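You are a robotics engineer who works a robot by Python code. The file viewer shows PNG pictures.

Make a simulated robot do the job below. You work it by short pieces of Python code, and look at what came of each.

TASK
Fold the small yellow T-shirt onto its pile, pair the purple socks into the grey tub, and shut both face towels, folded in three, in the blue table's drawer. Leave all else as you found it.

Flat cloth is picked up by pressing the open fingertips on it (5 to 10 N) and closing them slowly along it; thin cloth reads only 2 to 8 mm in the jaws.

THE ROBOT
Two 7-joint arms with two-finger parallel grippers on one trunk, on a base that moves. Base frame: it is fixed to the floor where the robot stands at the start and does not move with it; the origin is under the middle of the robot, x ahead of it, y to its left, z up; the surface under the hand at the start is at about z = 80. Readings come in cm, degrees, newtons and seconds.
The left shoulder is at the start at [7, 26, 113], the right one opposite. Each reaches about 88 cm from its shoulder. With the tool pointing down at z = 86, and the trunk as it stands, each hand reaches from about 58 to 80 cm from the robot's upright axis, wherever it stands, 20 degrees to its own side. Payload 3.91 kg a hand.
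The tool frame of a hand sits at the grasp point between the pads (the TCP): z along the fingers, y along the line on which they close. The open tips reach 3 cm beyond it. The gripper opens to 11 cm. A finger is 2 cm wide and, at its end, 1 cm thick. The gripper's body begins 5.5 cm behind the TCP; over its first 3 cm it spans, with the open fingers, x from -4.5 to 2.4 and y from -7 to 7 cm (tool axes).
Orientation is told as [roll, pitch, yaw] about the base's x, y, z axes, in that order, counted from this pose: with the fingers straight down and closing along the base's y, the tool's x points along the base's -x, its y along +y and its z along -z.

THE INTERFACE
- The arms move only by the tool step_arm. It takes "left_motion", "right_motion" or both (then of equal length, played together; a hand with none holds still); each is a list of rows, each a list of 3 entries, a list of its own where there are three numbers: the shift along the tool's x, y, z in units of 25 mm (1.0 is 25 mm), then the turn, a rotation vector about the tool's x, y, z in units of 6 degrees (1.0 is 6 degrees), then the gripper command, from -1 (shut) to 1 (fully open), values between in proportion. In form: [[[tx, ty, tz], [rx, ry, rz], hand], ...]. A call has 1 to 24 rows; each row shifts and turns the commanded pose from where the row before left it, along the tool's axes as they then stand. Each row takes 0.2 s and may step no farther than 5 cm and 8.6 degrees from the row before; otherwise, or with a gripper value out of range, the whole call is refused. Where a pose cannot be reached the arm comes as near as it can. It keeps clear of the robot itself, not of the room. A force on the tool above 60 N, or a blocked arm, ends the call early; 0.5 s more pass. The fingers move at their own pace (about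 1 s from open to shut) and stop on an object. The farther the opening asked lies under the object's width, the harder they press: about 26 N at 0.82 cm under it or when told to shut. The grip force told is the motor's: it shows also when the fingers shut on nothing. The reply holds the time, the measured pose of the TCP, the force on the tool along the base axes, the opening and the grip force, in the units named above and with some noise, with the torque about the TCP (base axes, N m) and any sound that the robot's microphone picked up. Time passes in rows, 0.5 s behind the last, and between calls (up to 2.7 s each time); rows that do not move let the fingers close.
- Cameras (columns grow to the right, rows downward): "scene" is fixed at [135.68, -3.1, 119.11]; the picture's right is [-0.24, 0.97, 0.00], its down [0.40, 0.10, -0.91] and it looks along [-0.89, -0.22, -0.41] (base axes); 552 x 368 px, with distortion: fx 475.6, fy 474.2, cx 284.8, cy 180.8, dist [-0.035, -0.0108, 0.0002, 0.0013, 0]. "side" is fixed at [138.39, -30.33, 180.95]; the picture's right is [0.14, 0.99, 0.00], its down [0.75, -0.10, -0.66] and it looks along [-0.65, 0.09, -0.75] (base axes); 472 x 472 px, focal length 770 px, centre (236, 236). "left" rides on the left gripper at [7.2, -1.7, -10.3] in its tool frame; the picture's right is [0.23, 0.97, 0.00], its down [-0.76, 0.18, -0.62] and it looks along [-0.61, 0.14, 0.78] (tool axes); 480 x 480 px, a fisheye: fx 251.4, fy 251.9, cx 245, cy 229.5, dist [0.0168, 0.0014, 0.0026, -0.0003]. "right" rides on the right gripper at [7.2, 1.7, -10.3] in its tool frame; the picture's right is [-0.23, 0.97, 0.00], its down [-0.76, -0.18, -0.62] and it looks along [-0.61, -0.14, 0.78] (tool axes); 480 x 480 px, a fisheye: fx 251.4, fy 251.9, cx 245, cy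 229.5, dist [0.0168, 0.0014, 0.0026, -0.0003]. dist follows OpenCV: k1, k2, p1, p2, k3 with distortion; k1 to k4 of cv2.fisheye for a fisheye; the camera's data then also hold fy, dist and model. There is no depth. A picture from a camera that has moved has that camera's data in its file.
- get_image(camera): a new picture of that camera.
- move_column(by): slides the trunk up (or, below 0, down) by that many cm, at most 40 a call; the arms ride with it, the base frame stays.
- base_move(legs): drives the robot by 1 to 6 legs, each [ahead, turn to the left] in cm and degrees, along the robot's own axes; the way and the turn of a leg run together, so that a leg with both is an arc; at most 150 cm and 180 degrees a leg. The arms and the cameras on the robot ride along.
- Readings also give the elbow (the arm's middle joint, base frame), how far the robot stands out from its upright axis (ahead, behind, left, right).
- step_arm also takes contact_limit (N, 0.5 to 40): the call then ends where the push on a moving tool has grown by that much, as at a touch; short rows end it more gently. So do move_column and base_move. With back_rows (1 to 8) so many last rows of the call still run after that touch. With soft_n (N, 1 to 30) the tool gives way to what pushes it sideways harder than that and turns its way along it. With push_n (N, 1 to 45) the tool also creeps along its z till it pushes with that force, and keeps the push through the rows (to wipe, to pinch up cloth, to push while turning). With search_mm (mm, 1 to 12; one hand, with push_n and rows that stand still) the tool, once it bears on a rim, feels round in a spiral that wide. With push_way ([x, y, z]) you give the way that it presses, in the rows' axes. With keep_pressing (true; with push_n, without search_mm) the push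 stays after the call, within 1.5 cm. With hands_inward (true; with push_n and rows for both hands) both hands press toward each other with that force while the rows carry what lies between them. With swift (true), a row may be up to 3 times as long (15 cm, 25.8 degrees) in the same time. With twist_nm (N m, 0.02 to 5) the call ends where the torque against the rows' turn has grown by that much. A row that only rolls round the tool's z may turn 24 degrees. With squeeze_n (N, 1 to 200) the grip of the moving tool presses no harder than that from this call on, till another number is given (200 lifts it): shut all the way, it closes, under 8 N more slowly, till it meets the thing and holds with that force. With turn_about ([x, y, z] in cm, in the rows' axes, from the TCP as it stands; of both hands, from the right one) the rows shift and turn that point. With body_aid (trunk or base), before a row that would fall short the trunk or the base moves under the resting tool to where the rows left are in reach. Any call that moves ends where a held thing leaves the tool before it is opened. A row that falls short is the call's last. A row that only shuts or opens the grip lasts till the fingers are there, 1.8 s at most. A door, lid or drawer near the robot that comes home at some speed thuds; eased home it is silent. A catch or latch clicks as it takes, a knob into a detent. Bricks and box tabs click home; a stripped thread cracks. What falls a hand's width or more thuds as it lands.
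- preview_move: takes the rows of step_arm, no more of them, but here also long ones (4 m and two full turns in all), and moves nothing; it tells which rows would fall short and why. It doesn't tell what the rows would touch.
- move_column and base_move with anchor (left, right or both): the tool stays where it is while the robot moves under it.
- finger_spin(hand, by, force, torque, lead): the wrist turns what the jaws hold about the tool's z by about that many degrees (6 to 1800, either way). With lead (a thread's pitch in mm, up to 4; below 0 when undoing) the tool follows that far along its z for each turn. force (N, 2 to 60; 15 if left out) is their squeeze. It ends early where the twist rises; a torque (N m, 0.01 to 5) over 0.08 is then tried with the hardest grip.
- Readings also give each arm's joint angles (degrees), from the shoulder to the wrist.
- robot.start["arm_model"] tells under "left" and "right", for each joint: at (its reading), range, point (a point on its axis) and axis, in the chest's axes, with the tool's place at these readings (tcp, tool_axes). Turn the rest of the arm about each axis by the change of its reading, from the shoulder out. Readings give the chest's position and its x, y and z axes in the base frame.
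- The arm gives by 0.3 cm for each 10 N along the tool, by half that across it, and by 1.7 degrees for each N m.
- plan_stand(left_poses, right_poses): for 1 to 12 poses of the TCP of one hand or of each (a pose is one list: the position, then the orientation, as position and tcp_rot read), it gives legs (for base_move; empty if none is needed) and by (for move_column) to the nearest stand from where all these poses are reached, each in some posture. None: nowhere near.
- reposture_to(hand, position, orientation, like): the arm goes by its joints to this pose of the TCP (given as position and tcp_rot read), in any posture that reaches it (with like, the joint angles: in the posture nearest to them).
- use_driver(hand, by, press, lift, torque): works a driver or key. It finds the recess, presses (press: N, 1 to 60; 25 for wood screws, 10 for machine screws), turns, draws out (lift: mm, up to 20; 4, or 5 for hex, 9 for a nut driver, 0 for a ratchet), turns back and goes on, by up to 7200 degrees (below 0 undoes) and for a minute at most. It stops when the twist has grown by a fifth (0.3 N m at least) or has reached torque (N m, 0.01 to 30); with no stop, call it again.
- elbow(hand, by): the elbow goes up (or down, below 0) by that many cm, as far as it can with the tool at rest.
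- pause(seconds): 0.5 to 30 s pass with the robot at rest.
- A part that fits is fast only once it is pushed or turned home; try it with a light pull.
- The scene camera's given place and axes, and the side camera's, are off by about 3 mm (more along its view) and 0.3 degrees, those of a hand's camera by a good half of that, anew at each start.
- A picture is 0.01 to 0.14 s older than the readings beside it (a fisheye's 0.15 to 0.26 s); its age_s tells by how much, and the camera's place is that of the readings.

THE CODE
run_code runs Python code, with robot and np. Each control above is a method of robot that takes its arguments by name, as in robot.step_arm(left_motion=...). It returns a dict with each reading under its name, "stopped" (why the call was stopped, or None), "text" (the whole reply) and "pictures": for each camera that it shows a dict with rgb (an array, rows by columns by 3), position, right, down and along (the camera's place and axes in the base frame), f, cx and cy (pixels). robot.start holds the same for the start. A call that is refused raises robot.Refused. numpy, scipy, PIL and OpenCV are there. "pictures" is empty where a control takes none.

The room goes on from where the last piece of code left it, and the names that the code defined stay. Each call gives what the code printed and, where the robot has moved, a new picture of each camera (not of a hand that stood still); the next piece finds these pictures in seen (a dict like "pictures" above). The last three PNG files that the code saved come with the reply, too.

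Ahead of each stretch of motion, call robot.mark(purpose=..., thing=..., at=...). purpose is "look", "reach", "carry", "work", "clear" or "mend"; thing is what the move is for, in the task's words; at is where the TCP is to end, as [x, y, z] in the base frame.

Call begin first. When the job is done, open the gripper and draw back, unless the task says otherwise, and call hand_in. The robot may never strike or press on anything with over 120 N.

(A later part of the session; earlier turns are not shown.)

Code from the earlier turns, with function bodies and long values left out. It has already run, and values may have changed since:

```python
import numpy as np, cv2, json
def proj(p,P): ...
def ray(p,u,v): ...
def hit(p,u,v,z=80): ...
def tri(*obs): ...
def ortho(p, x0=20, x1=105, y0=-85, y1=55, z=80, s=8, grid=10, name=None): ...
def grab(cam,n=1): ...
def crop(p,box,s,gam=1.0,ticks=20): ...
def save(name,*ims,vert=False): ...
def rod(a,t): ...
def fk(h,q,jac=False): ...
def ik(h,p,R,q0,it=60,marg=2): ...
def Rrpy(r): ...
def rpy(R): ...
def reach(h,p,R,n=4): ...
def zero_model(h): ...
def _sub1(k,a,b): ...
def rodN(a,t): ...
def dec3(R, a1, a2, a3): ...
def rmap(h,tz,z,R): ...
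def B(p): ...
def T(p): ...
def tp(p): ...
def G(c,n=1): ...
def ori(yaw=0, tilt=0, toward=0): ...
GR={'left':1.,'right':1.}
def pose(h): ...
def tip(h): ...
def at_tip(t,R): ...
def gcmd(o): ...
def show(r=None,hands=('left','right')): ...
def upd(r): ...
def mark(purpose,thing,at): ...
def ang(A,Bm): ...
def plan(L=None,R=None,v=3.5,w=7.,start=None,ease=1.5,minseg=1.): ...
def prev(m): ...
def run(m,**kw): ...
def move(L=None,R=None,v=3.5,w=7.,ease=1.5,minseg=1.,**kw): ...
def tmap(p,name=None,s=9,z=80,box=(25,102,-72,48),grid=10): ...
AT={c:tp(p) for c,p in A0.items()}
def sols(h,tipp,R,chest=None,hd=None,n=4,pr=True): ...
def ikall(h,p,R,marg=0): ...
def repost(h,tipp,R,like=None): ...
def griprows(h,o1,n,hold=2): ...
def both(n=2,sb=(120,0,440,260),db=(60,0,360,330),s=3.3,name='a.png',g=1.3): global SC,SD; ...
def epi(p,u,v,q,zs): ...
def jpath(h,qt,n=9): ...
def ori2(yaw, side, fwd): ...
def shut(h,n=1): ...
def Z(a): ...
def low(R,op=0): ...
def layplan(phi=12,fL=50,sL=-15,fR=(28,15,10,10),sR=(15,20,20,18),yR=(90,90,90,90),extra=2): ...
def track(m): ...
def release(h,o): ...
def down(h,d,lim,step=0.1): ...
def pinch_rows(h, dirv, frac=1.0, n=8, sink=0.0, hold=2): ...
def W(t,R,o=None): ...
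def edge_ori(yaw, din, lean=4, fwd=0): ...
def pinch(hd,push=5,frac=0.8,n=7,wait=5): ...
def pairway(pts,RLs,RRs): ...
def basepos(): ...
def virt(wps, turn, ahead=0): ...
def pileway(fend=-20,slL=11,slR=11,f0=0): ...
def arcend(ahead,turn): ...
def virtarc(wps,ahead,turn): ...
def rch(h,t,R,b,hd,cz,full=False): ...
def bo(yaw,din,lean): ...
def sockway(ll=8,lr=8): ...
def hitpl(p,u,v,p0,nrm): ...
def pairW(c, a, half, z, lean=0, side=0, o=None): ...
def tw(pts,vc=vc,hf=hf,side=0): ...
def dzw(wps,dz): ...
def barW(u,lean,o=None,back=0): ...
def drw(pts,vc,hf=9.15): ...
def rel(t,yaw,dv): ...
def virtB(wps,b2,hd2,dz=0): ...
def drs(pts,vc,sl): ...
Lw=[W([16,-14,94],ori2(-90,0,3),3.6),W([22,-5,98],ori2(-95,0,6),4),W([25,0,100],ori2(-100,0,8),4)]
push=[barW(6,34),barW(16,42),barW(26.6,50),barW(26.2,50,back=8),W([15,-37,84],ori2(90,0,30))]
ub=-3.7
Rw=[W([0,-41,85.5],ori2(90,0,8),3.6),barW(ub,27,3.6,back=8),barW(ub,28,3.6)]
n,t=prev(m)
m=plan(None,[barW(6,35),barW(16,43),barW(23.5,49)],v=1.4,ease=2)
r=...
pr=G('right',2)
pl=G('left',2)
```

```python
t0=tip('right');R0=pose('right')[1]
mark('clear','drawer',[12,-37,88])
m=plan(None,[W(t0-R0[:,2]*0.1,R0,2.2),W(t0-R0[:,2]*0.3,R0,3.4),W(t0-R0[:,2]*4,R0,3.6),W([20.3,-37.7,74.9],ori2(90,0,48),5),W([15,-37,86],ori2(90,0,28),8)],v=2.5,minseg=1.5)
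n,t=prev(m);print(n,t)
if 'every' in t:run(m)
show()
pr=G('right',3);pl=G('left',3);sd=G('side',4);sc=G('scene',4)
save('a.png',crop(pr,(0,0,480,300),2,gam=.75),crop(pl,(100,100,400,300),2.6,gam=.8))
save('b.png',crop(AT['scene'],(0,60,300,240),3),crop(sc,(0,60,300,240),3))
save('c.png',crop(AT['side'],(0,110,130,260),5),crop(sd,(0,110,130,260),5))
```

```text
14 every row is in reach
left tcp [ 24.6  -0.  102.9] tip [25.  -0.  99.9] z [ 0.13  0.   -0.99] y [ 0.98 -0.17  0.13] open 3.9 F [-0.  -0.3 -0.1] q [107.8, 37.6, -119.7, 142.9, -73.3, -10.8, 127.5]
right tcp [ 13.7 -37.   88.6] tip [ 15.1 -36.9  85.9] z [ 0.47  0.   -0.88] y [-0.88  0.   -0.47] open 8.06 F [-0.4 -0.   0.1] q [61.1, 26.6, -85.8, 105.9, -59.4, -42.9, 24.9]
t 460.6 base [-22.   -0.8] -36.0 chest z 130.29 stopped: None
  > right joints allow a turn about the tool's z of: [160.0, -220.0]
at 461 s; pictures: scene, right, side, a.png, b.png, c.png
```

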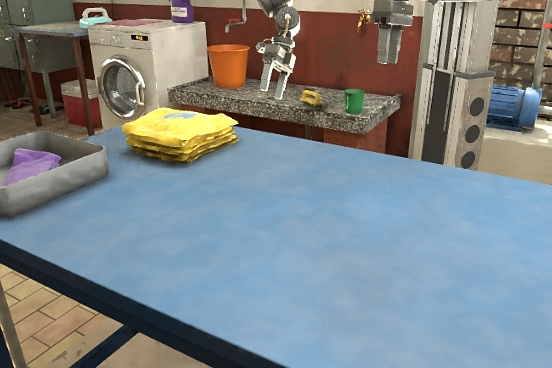

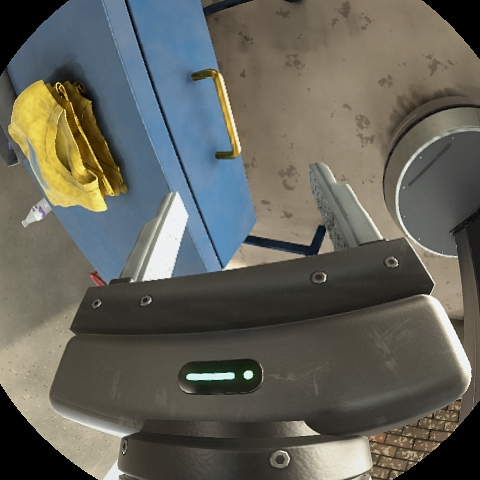

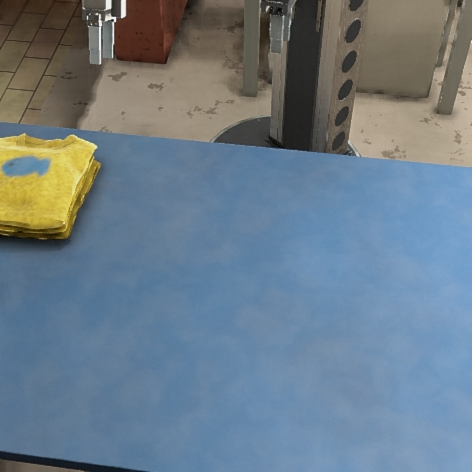

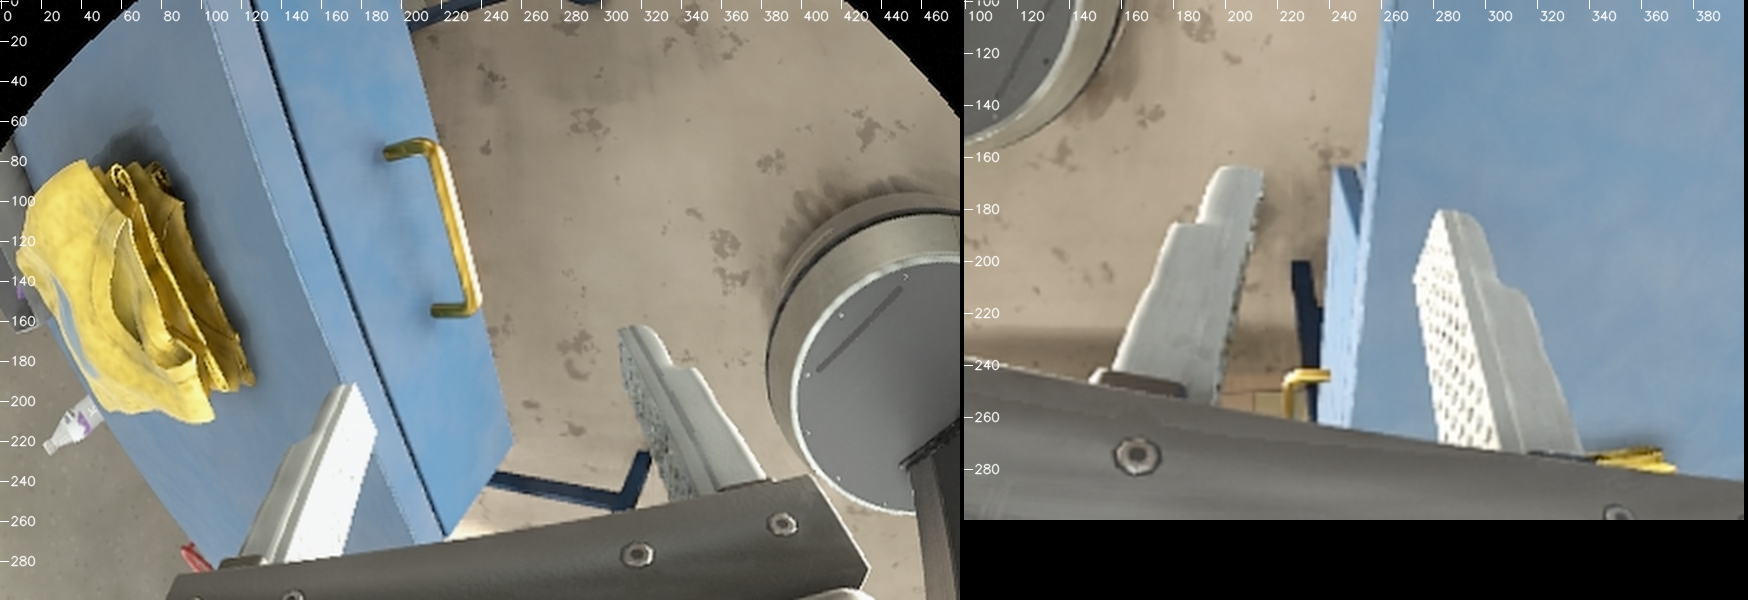

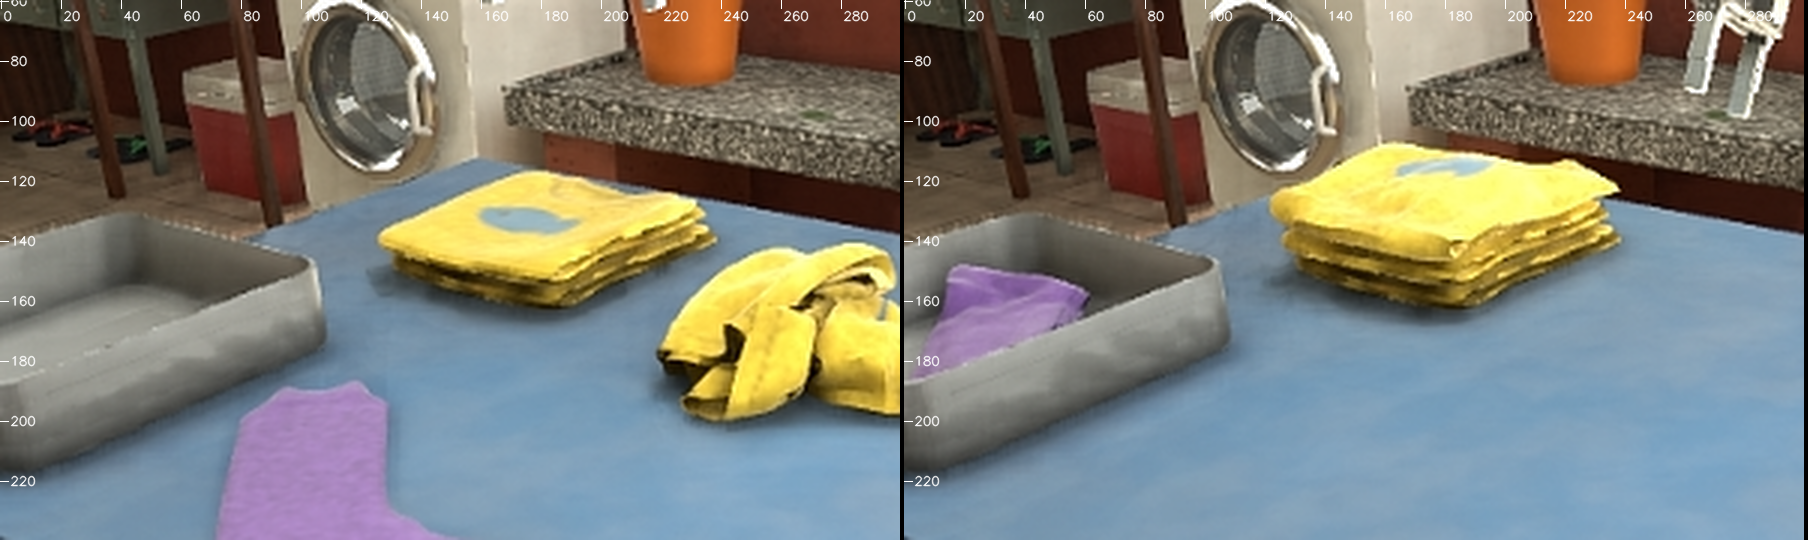

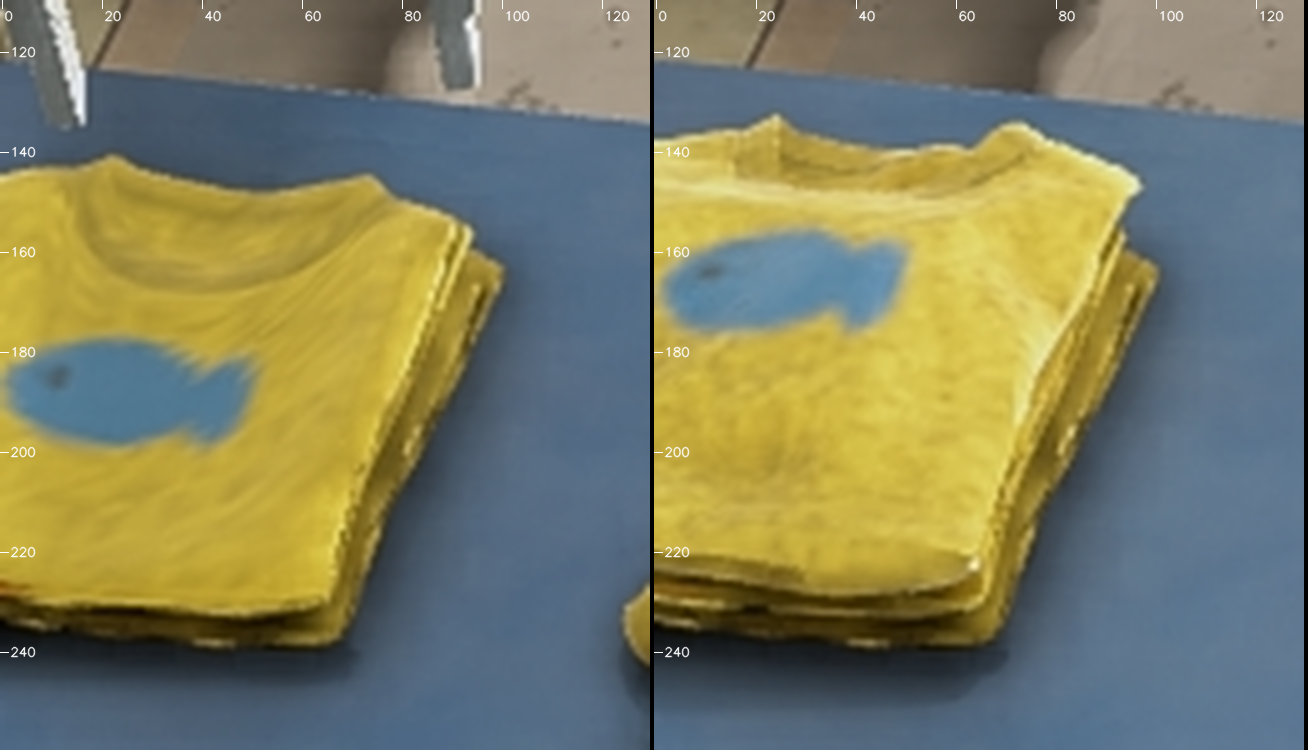

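```python
print('handle corner',tri((pr,237,153),(pl,223.5,244)))
print('fish tail now',tri((sd,51,158),(sc,195,113)),tri((sd,43,175),(sc,186,118)))
print('fish nose now',tri((sd,1,168),(sc,163,116)))
print('pile fish nose/tail',tri((AT['side'],0.5,187),(AT['scene'],159,131)),tri((AT['side'],51,182),(AT['scene'],193,133)))
save('a.png',crop(G('scene',10),(115,95,245,170),12,ticks=10),crop(pr,(0,70,140,220),6,gam=.9))
```

```text
handle corner (array([ 26.12, -31.79,  69.62]), array([0.4, 0.4]))
fish tail now (array([ 47.47, -37.88,  88.07]), array([0.13, 0.13])) (array([ 50.97, -38.1 ,  87.59]), array([0.2, 0.2]))
fish nose now (array([ 49.34, -46.56,  86.51]), array([0.06, 0.06]))
pile fish nose/tail (array([ 50.71, -47.03,  83.04]), array([0.03, 0.03])) (array([ 48.49, -38.33,  83.27]), array([0.05, 0.05]))
at 461 s; pictures: none, as the robot has not moved
```

```python
import os;print(os.getcwd())
sc=G('scene',10);pr=G('right',6)
save('s1.png',crop(sc,(115,95,245,170),12,ticks=10,gam=1.6))
save('s2.png',crop(pr,(0,70,140,220),7,gam=1.0))
```

```text
/workdir/runs/start0
at 461 s; pictures: s1.png, s2.png
```

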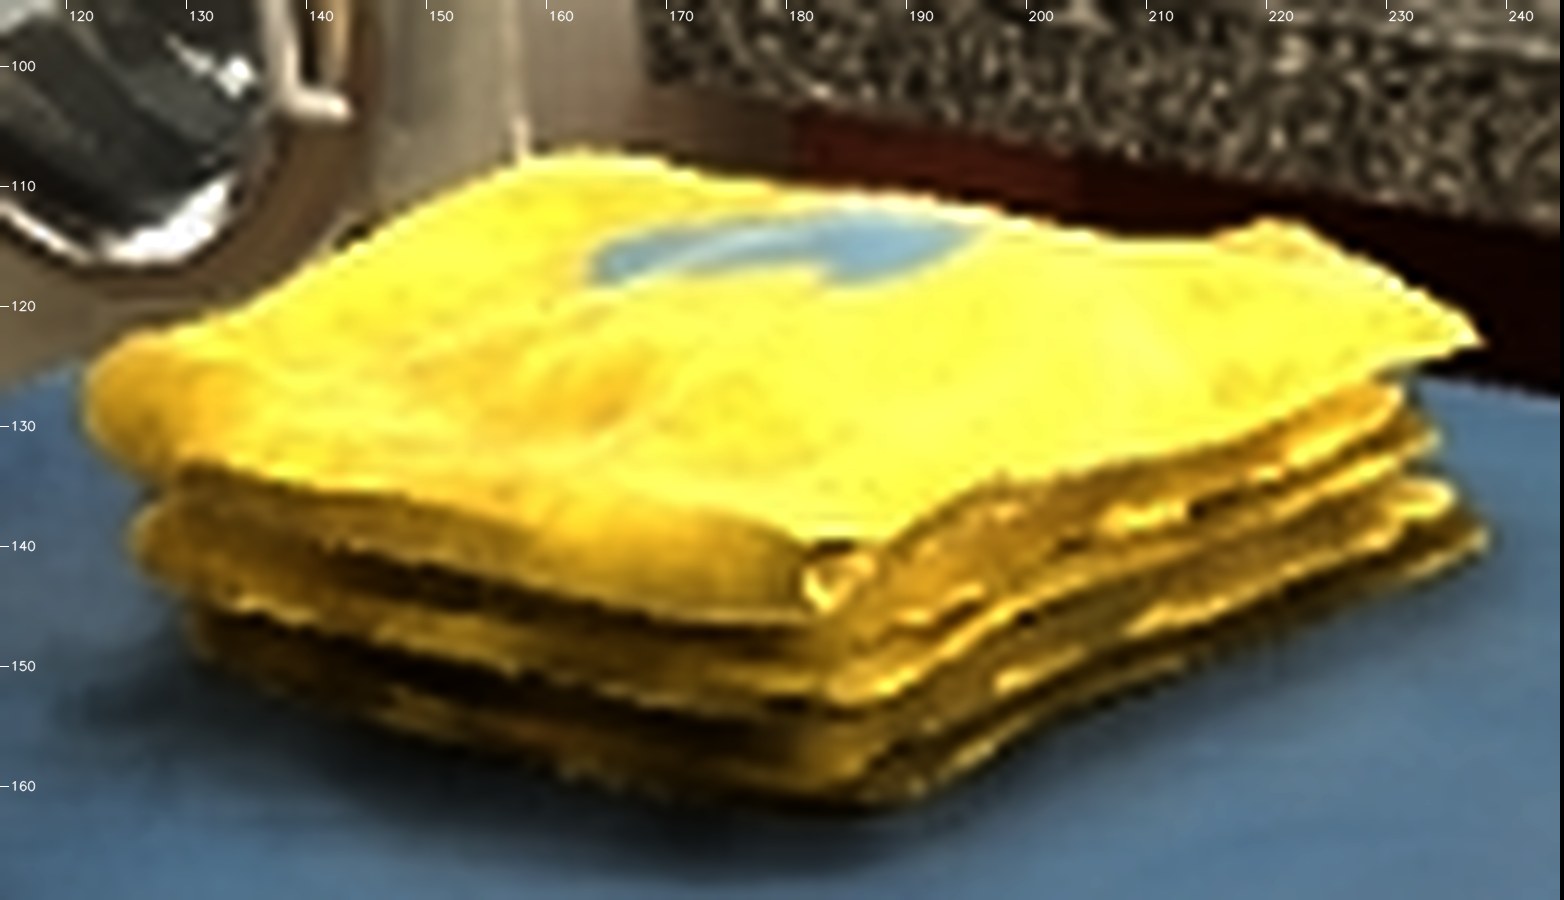

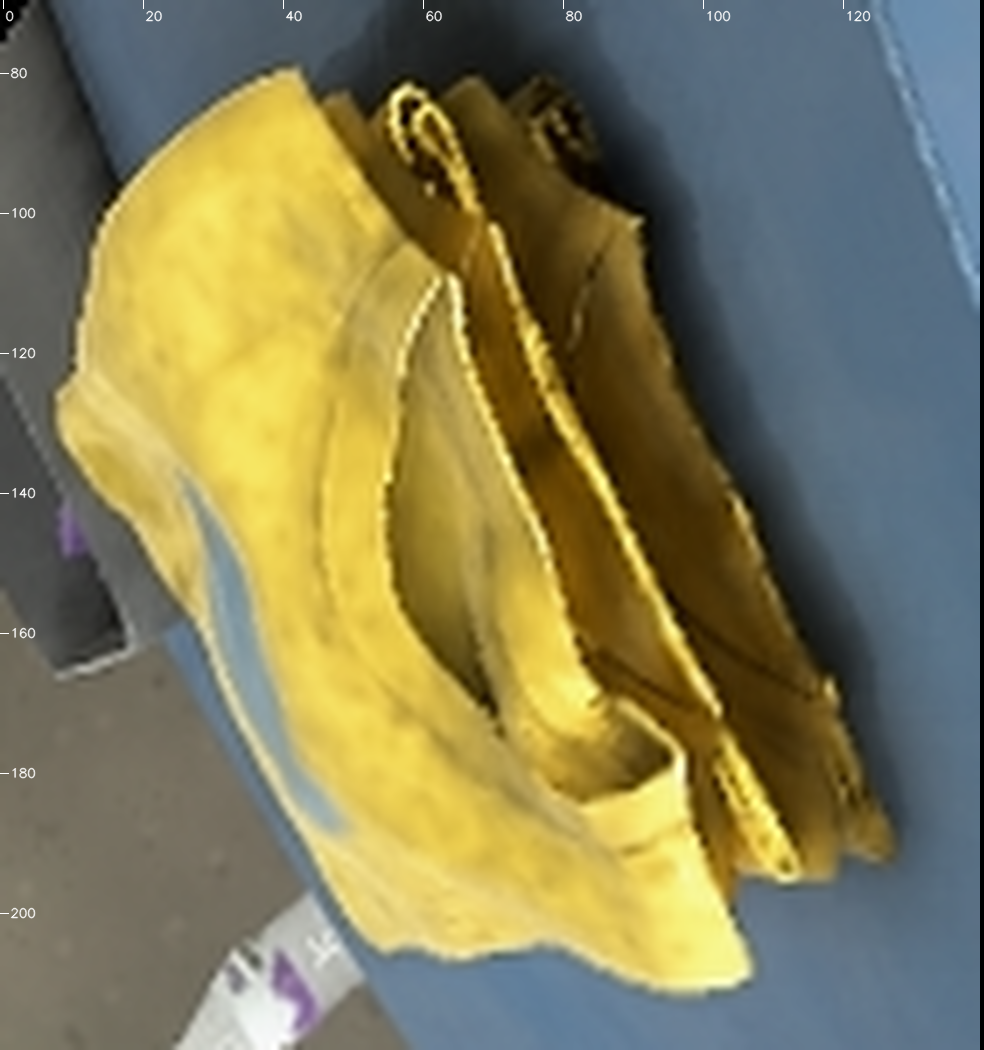

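```python
print([hitpl(sc,162,108,[0,v,0],np.array([0,1.,0])).round(1) for v in(-48,-49,-50)],[ (proj(pr,hitpl(sc,162,108,[0,v,0],np.array([0,1.,0])))[0].round(0)) for v in(-47,-48,-49,-50,-51)])
ah,turn=20,14;cP=np.array([45.9,-43.2,94]);RP=ori(167,0,0)
tv=virtarc([W(cP,RP,9.6)],ah,turn)
Rw=[W([17,-39,92],ori(115,14,-10),9)]+tv
print(prev(plan(None,Rw+virtarc([W(cP-[0,0,10],RP)],ah,turn),v=4)))
m=plan(None,Rw,v=3);n,t=prev(m);print(n,t)
if 'every' in t:
    mark('reach','small yellow T-shirt',cP-[0,0,3])
    run(m);upd(robot.base_move(legs=[[ah,turn]]));show()
    pr=G('right',3)
    save('b.png',tmap(pr,s=22,z=87,box=(32,64,-58,-27),grid=2),crop(pr,(60,0,420,300),2.3))
```

```text
[array([ 47.8, -48. ,  88. ]), array([ 46.8, -49. ,  87.6]), array([ 45.8, -50. ,  87.2])] [array([ 16., 135.]), array([ 16., 126.]), array([ 16., 117.]), array([ 17., 108.]), array([18., 98.])]
(14, 'every row is in reach')
12 every row is in reach
left tcp [ 40.6   1.4 102.9] tip [ 41.    1.5 100. ] z [ 0.13  0.04 -0.99] y [0.99 0.07 0.13] open 3.9 F [ 0.4  0.  -0.1] q [107.6, 37.6, -119.7, 142.8, -73.3, -11.0, 127.4]
right tcp [ 46.  -43.4  97.1] tip [ 46.  -43.4  94.1] z [-0.   -0.01 -1.  ] y [-0.22 -0.97  0.01] open 9.67 F [-0.5 -0.1  0.1] q [93.7, 8.3, -114.1, 73.3, -68.6, 10.0, -33.0]
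t 466.2 base [ -4.1 -10.7] -22.0 chest z 130.42 stopped: None
at 466 s; pictures: scene, right, left, side, b.png
```

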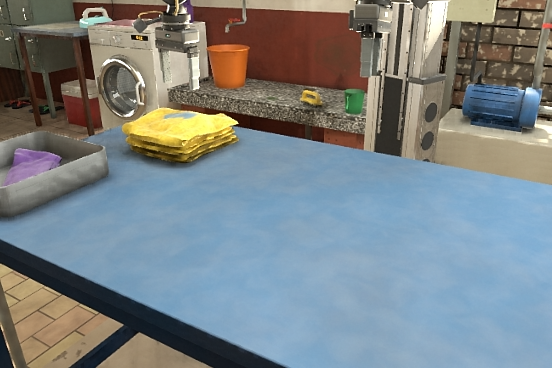

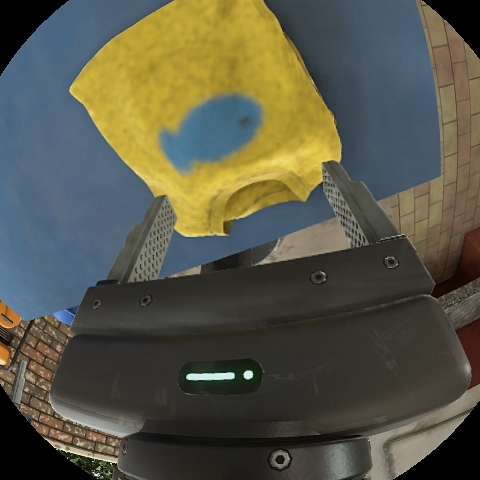

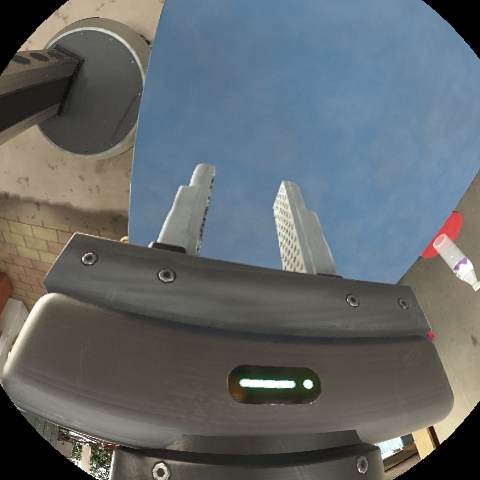

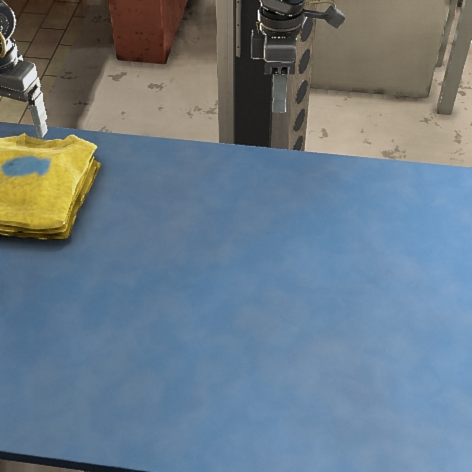

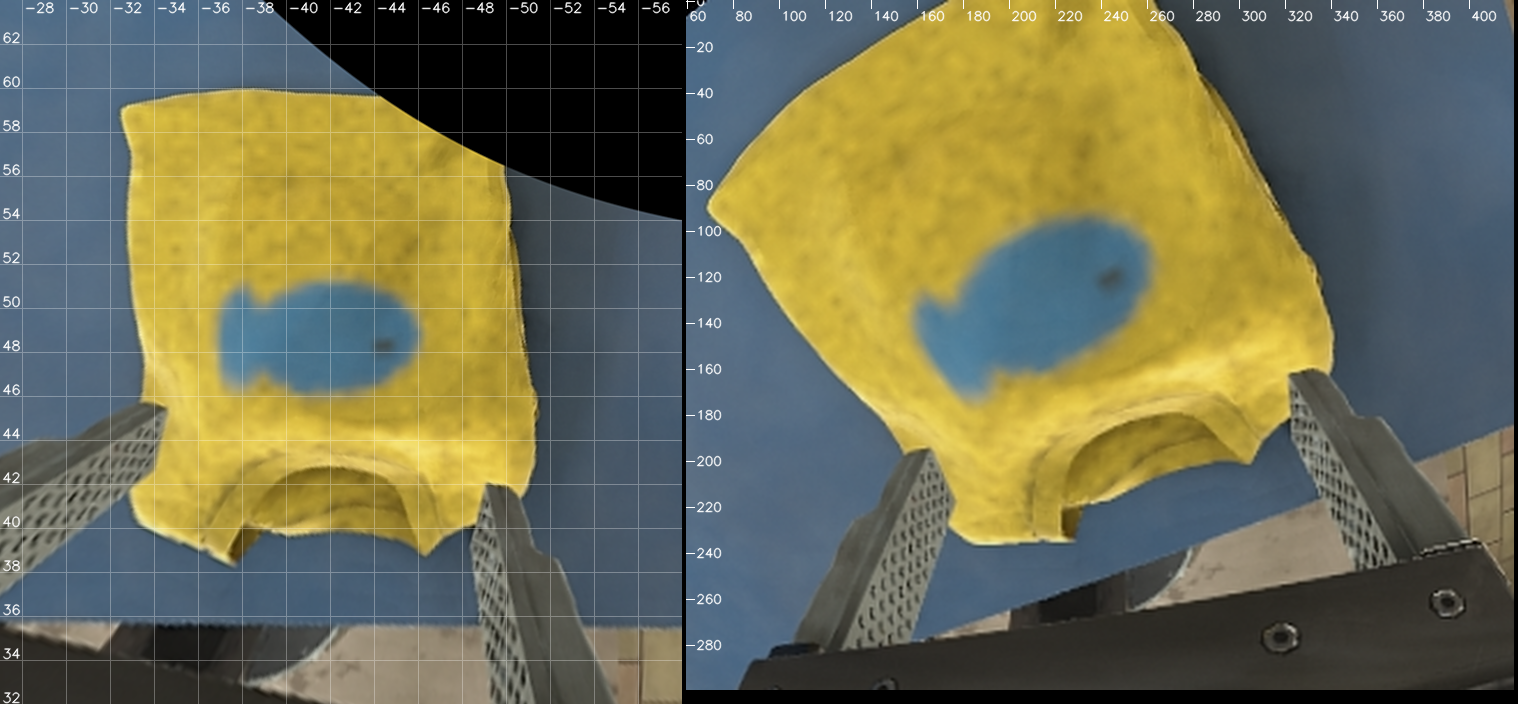

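```python
RP=ori(170,0,0);cP=np.array([46.4,-43.2,0])
mark('work','small yellow T-shirt',cP+[0,0,87.5])
move(R=[W(cP+[0,0,86.4],RP,9.6)],v=1.6)
run({'right_motion':[[[0,0,0],[0,0,0],GR['right']]]*9},push_n=12);show(hands=['right'])
sc1=G('scene',4)
mark('clear','small yellow T-shirt',cP+[-4,2,102])
move(R=[W(cP+[0,0,91],RP),W(cP+[-4,2,99],RP)],v=2.2);show(hands=['right'])
sc2=G('scene',8);sd2=G('side',6)
save('s1.png',crop(sc,(115,95,245,170),6,ticks=10,gam=1.6),crop(sc1,(115,95,245,170),6,ticks=10,gam=1.6),crop(sc2,(115,95,245,170),6,ticks=10,gam=1.6),vert=True)
save('c.png',crop(sd,(0,110,130,260),5),crop(sd2,(0,110,130,260),5))
```

```text
right tcp [ 46.5 -43.2  88.4] tip [ 46.5 -43.2  85.4] z [ 0.  0. -1.] y [-0.17 -0.99 -0.  ] open 9.54 F [-1.  -0.3 10.9] q [84.7, 5.0, -118.4, 63.1, -61.5, 7.8, -40.7]
t 470.2 base [ -4.1 -10.7] -22.0 chest z 130.42 stopped: None
  > left_mean force: [0.09, -0.34, 0.06]
  > right_mean force: [-0.66, 0.2, 5.65]
  > right joints allow a turn about the tool's z of: [230.0, -150.0]
right tcp [ 42.4 -41.2 101.5] tip [ 42.4 -41.2  98.5] z [-0.01 -0.   -1.  ] y [-0.17 -0.99  0.  ] open 9.62 F [-0.3  0.4  0.3] q [100.0, 11.2, -113.2, 88.7, -69.3, 10.4, -24.8]
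t 472.4 base [ -4.1 -10.7] -22.0 chest z 130.45 stopped: None
  > right joints allow a turn about the tool's z of: [200.0, -160.0]
at 472 s; pictures: scene, right, side, s1.png, c.png
```

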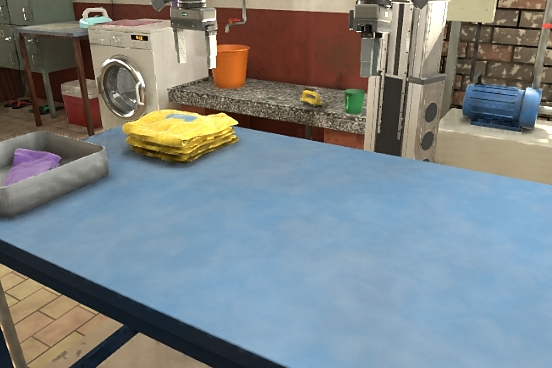

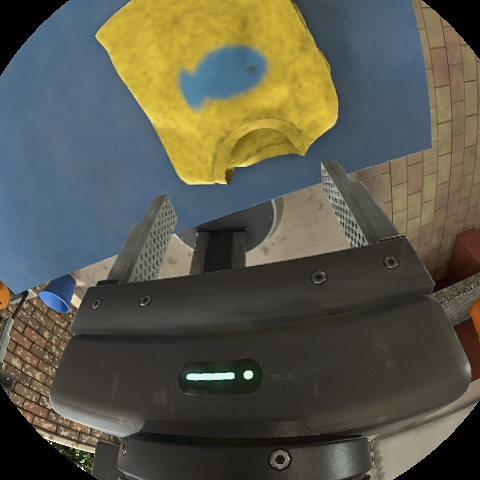

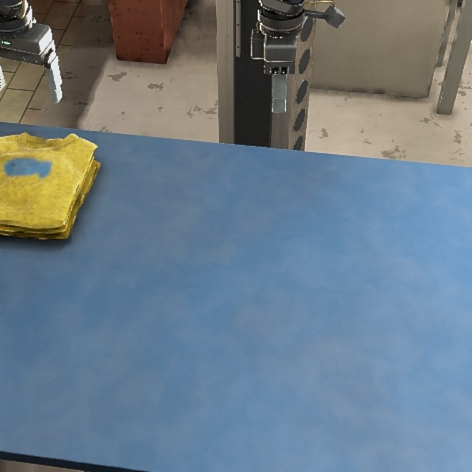

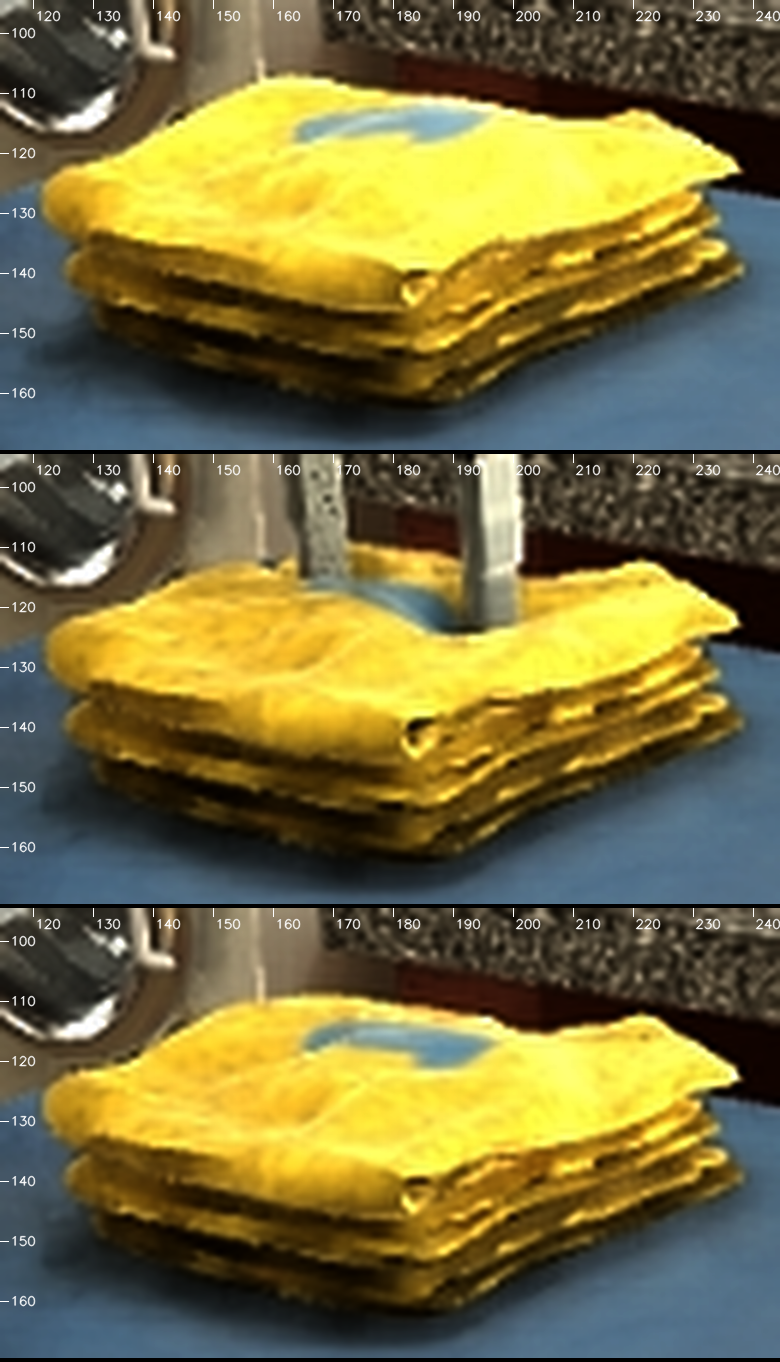

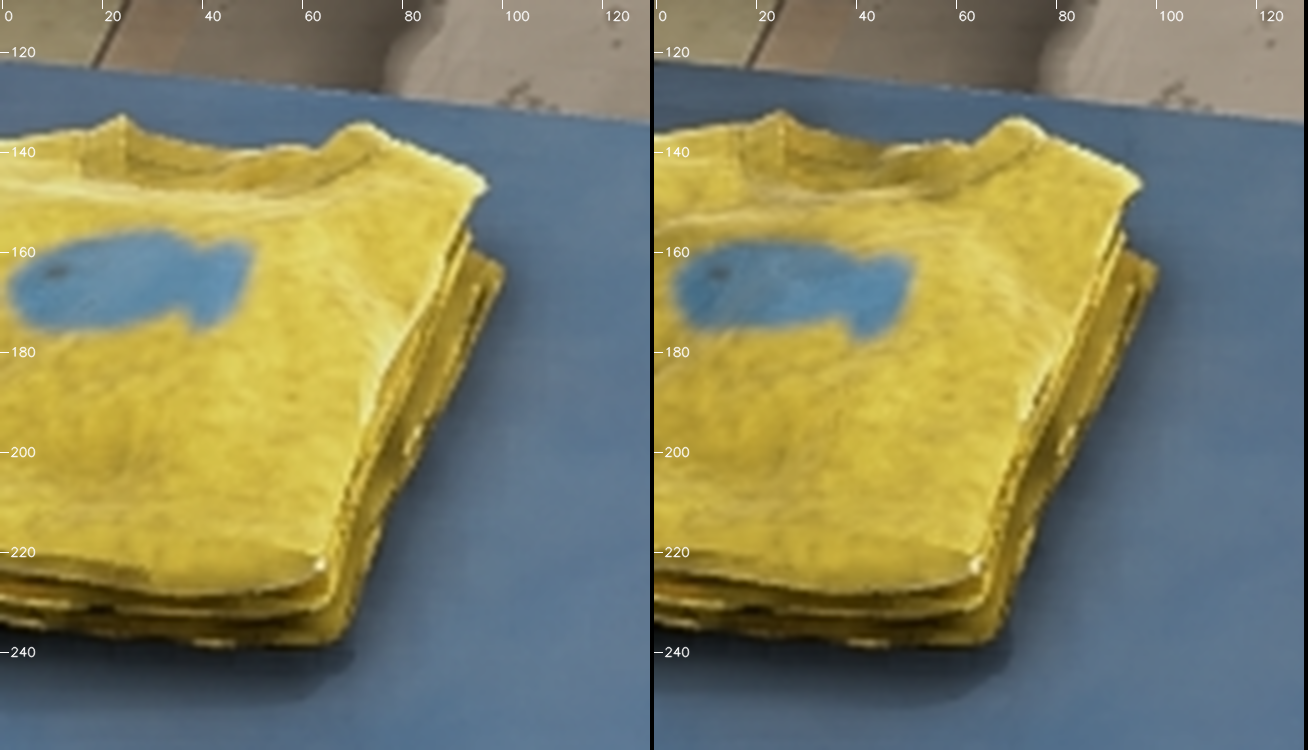

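```python
m=plan([W([42,5,101],pose('left')[1],11)],[W([30,-38,104],RP,11)],v=2.6);n,t=prev(m);print(n,t)
mark('clear','small yellow T-shirt',[30,-38,107])
if 'every' in t:run(m)
show()
sc=G('scene',6);sd=G('side',6);pr=G('right',3)
print('fish tail',tri((sd,52,162),(sc,197,117)))
save('a.png',crop(sc,(0,0,552,368),2,ticks=0))
```

```text
7 every row is in reach
left tcp [ 41.6   4.9 103.9] tip [ 42.   5. 101.] z [ 0.12  0.03 -0.99] y [0.99 0.07 0.13] open 11.0 F [ 0.  -0.4  0.3] q [113.7, 44.0, -126.1, 143.7, -70.0, -10.4, 120.0]
right tcp [ 30.1 -38.  107. ] tip [ 30.1 -38.  104. ] z [ 0.  0. -1.] y [-0.18 -0.98 -0.  ] open 11.0 F [-0.2  0.1  0.2] q [108.5, 18.1, -108.9, 123.6, -69.5, 7.6, 2.0]
t 474.3 base [ -4.1 -10.7] -22.0 chest z 130.5 stopped: None
  > left joints allow a turn about the tool's z of: [290.0, -50.0]
  > right joints allow a turn about the tool's z of: [170.0, -170.0]
fish tail (array([ 47.09, -37.89,  86.92]), array([0.04, 0.04]))
at 474 s; pictures: scene, right, left, side, a.png
```

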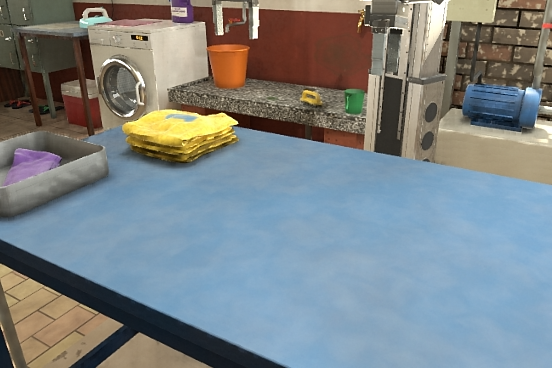

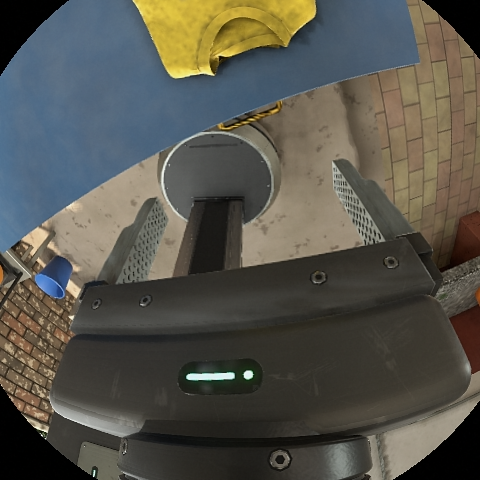

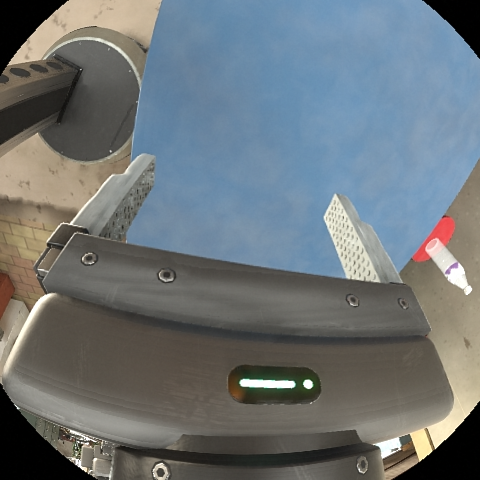

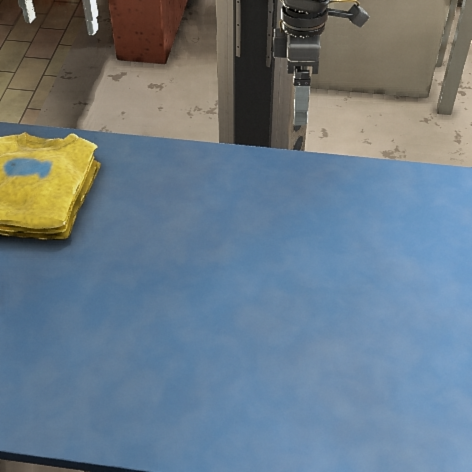

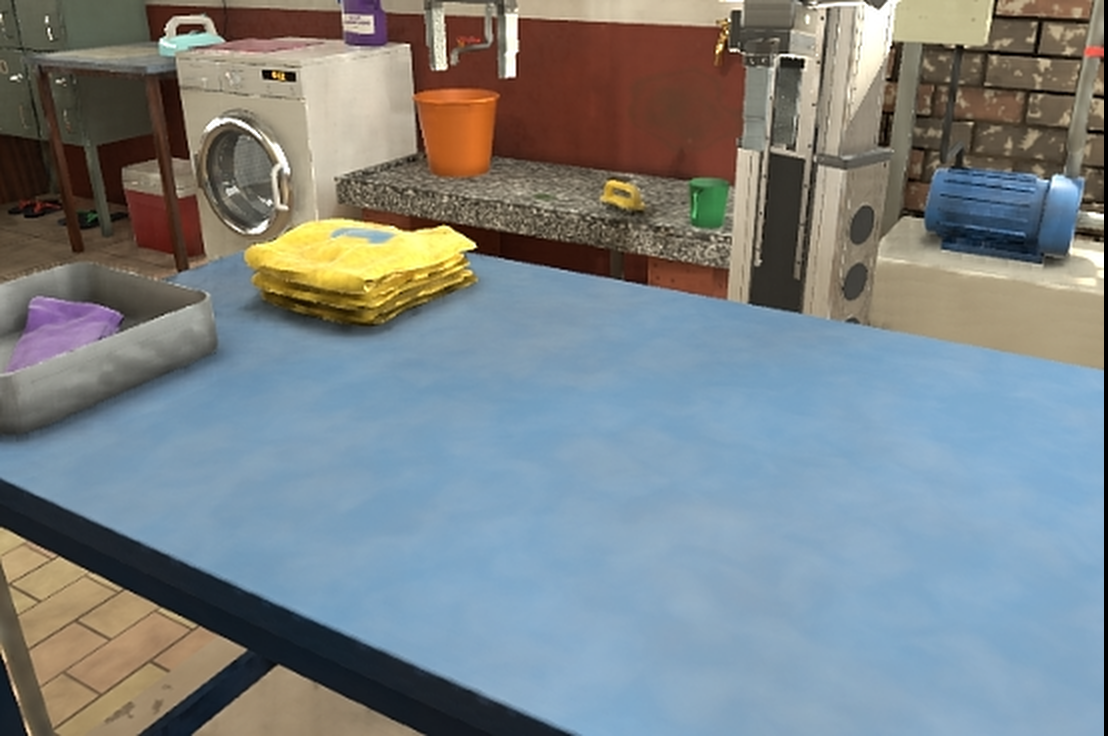

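Request:
hand_in()

```text
Handed in.
```

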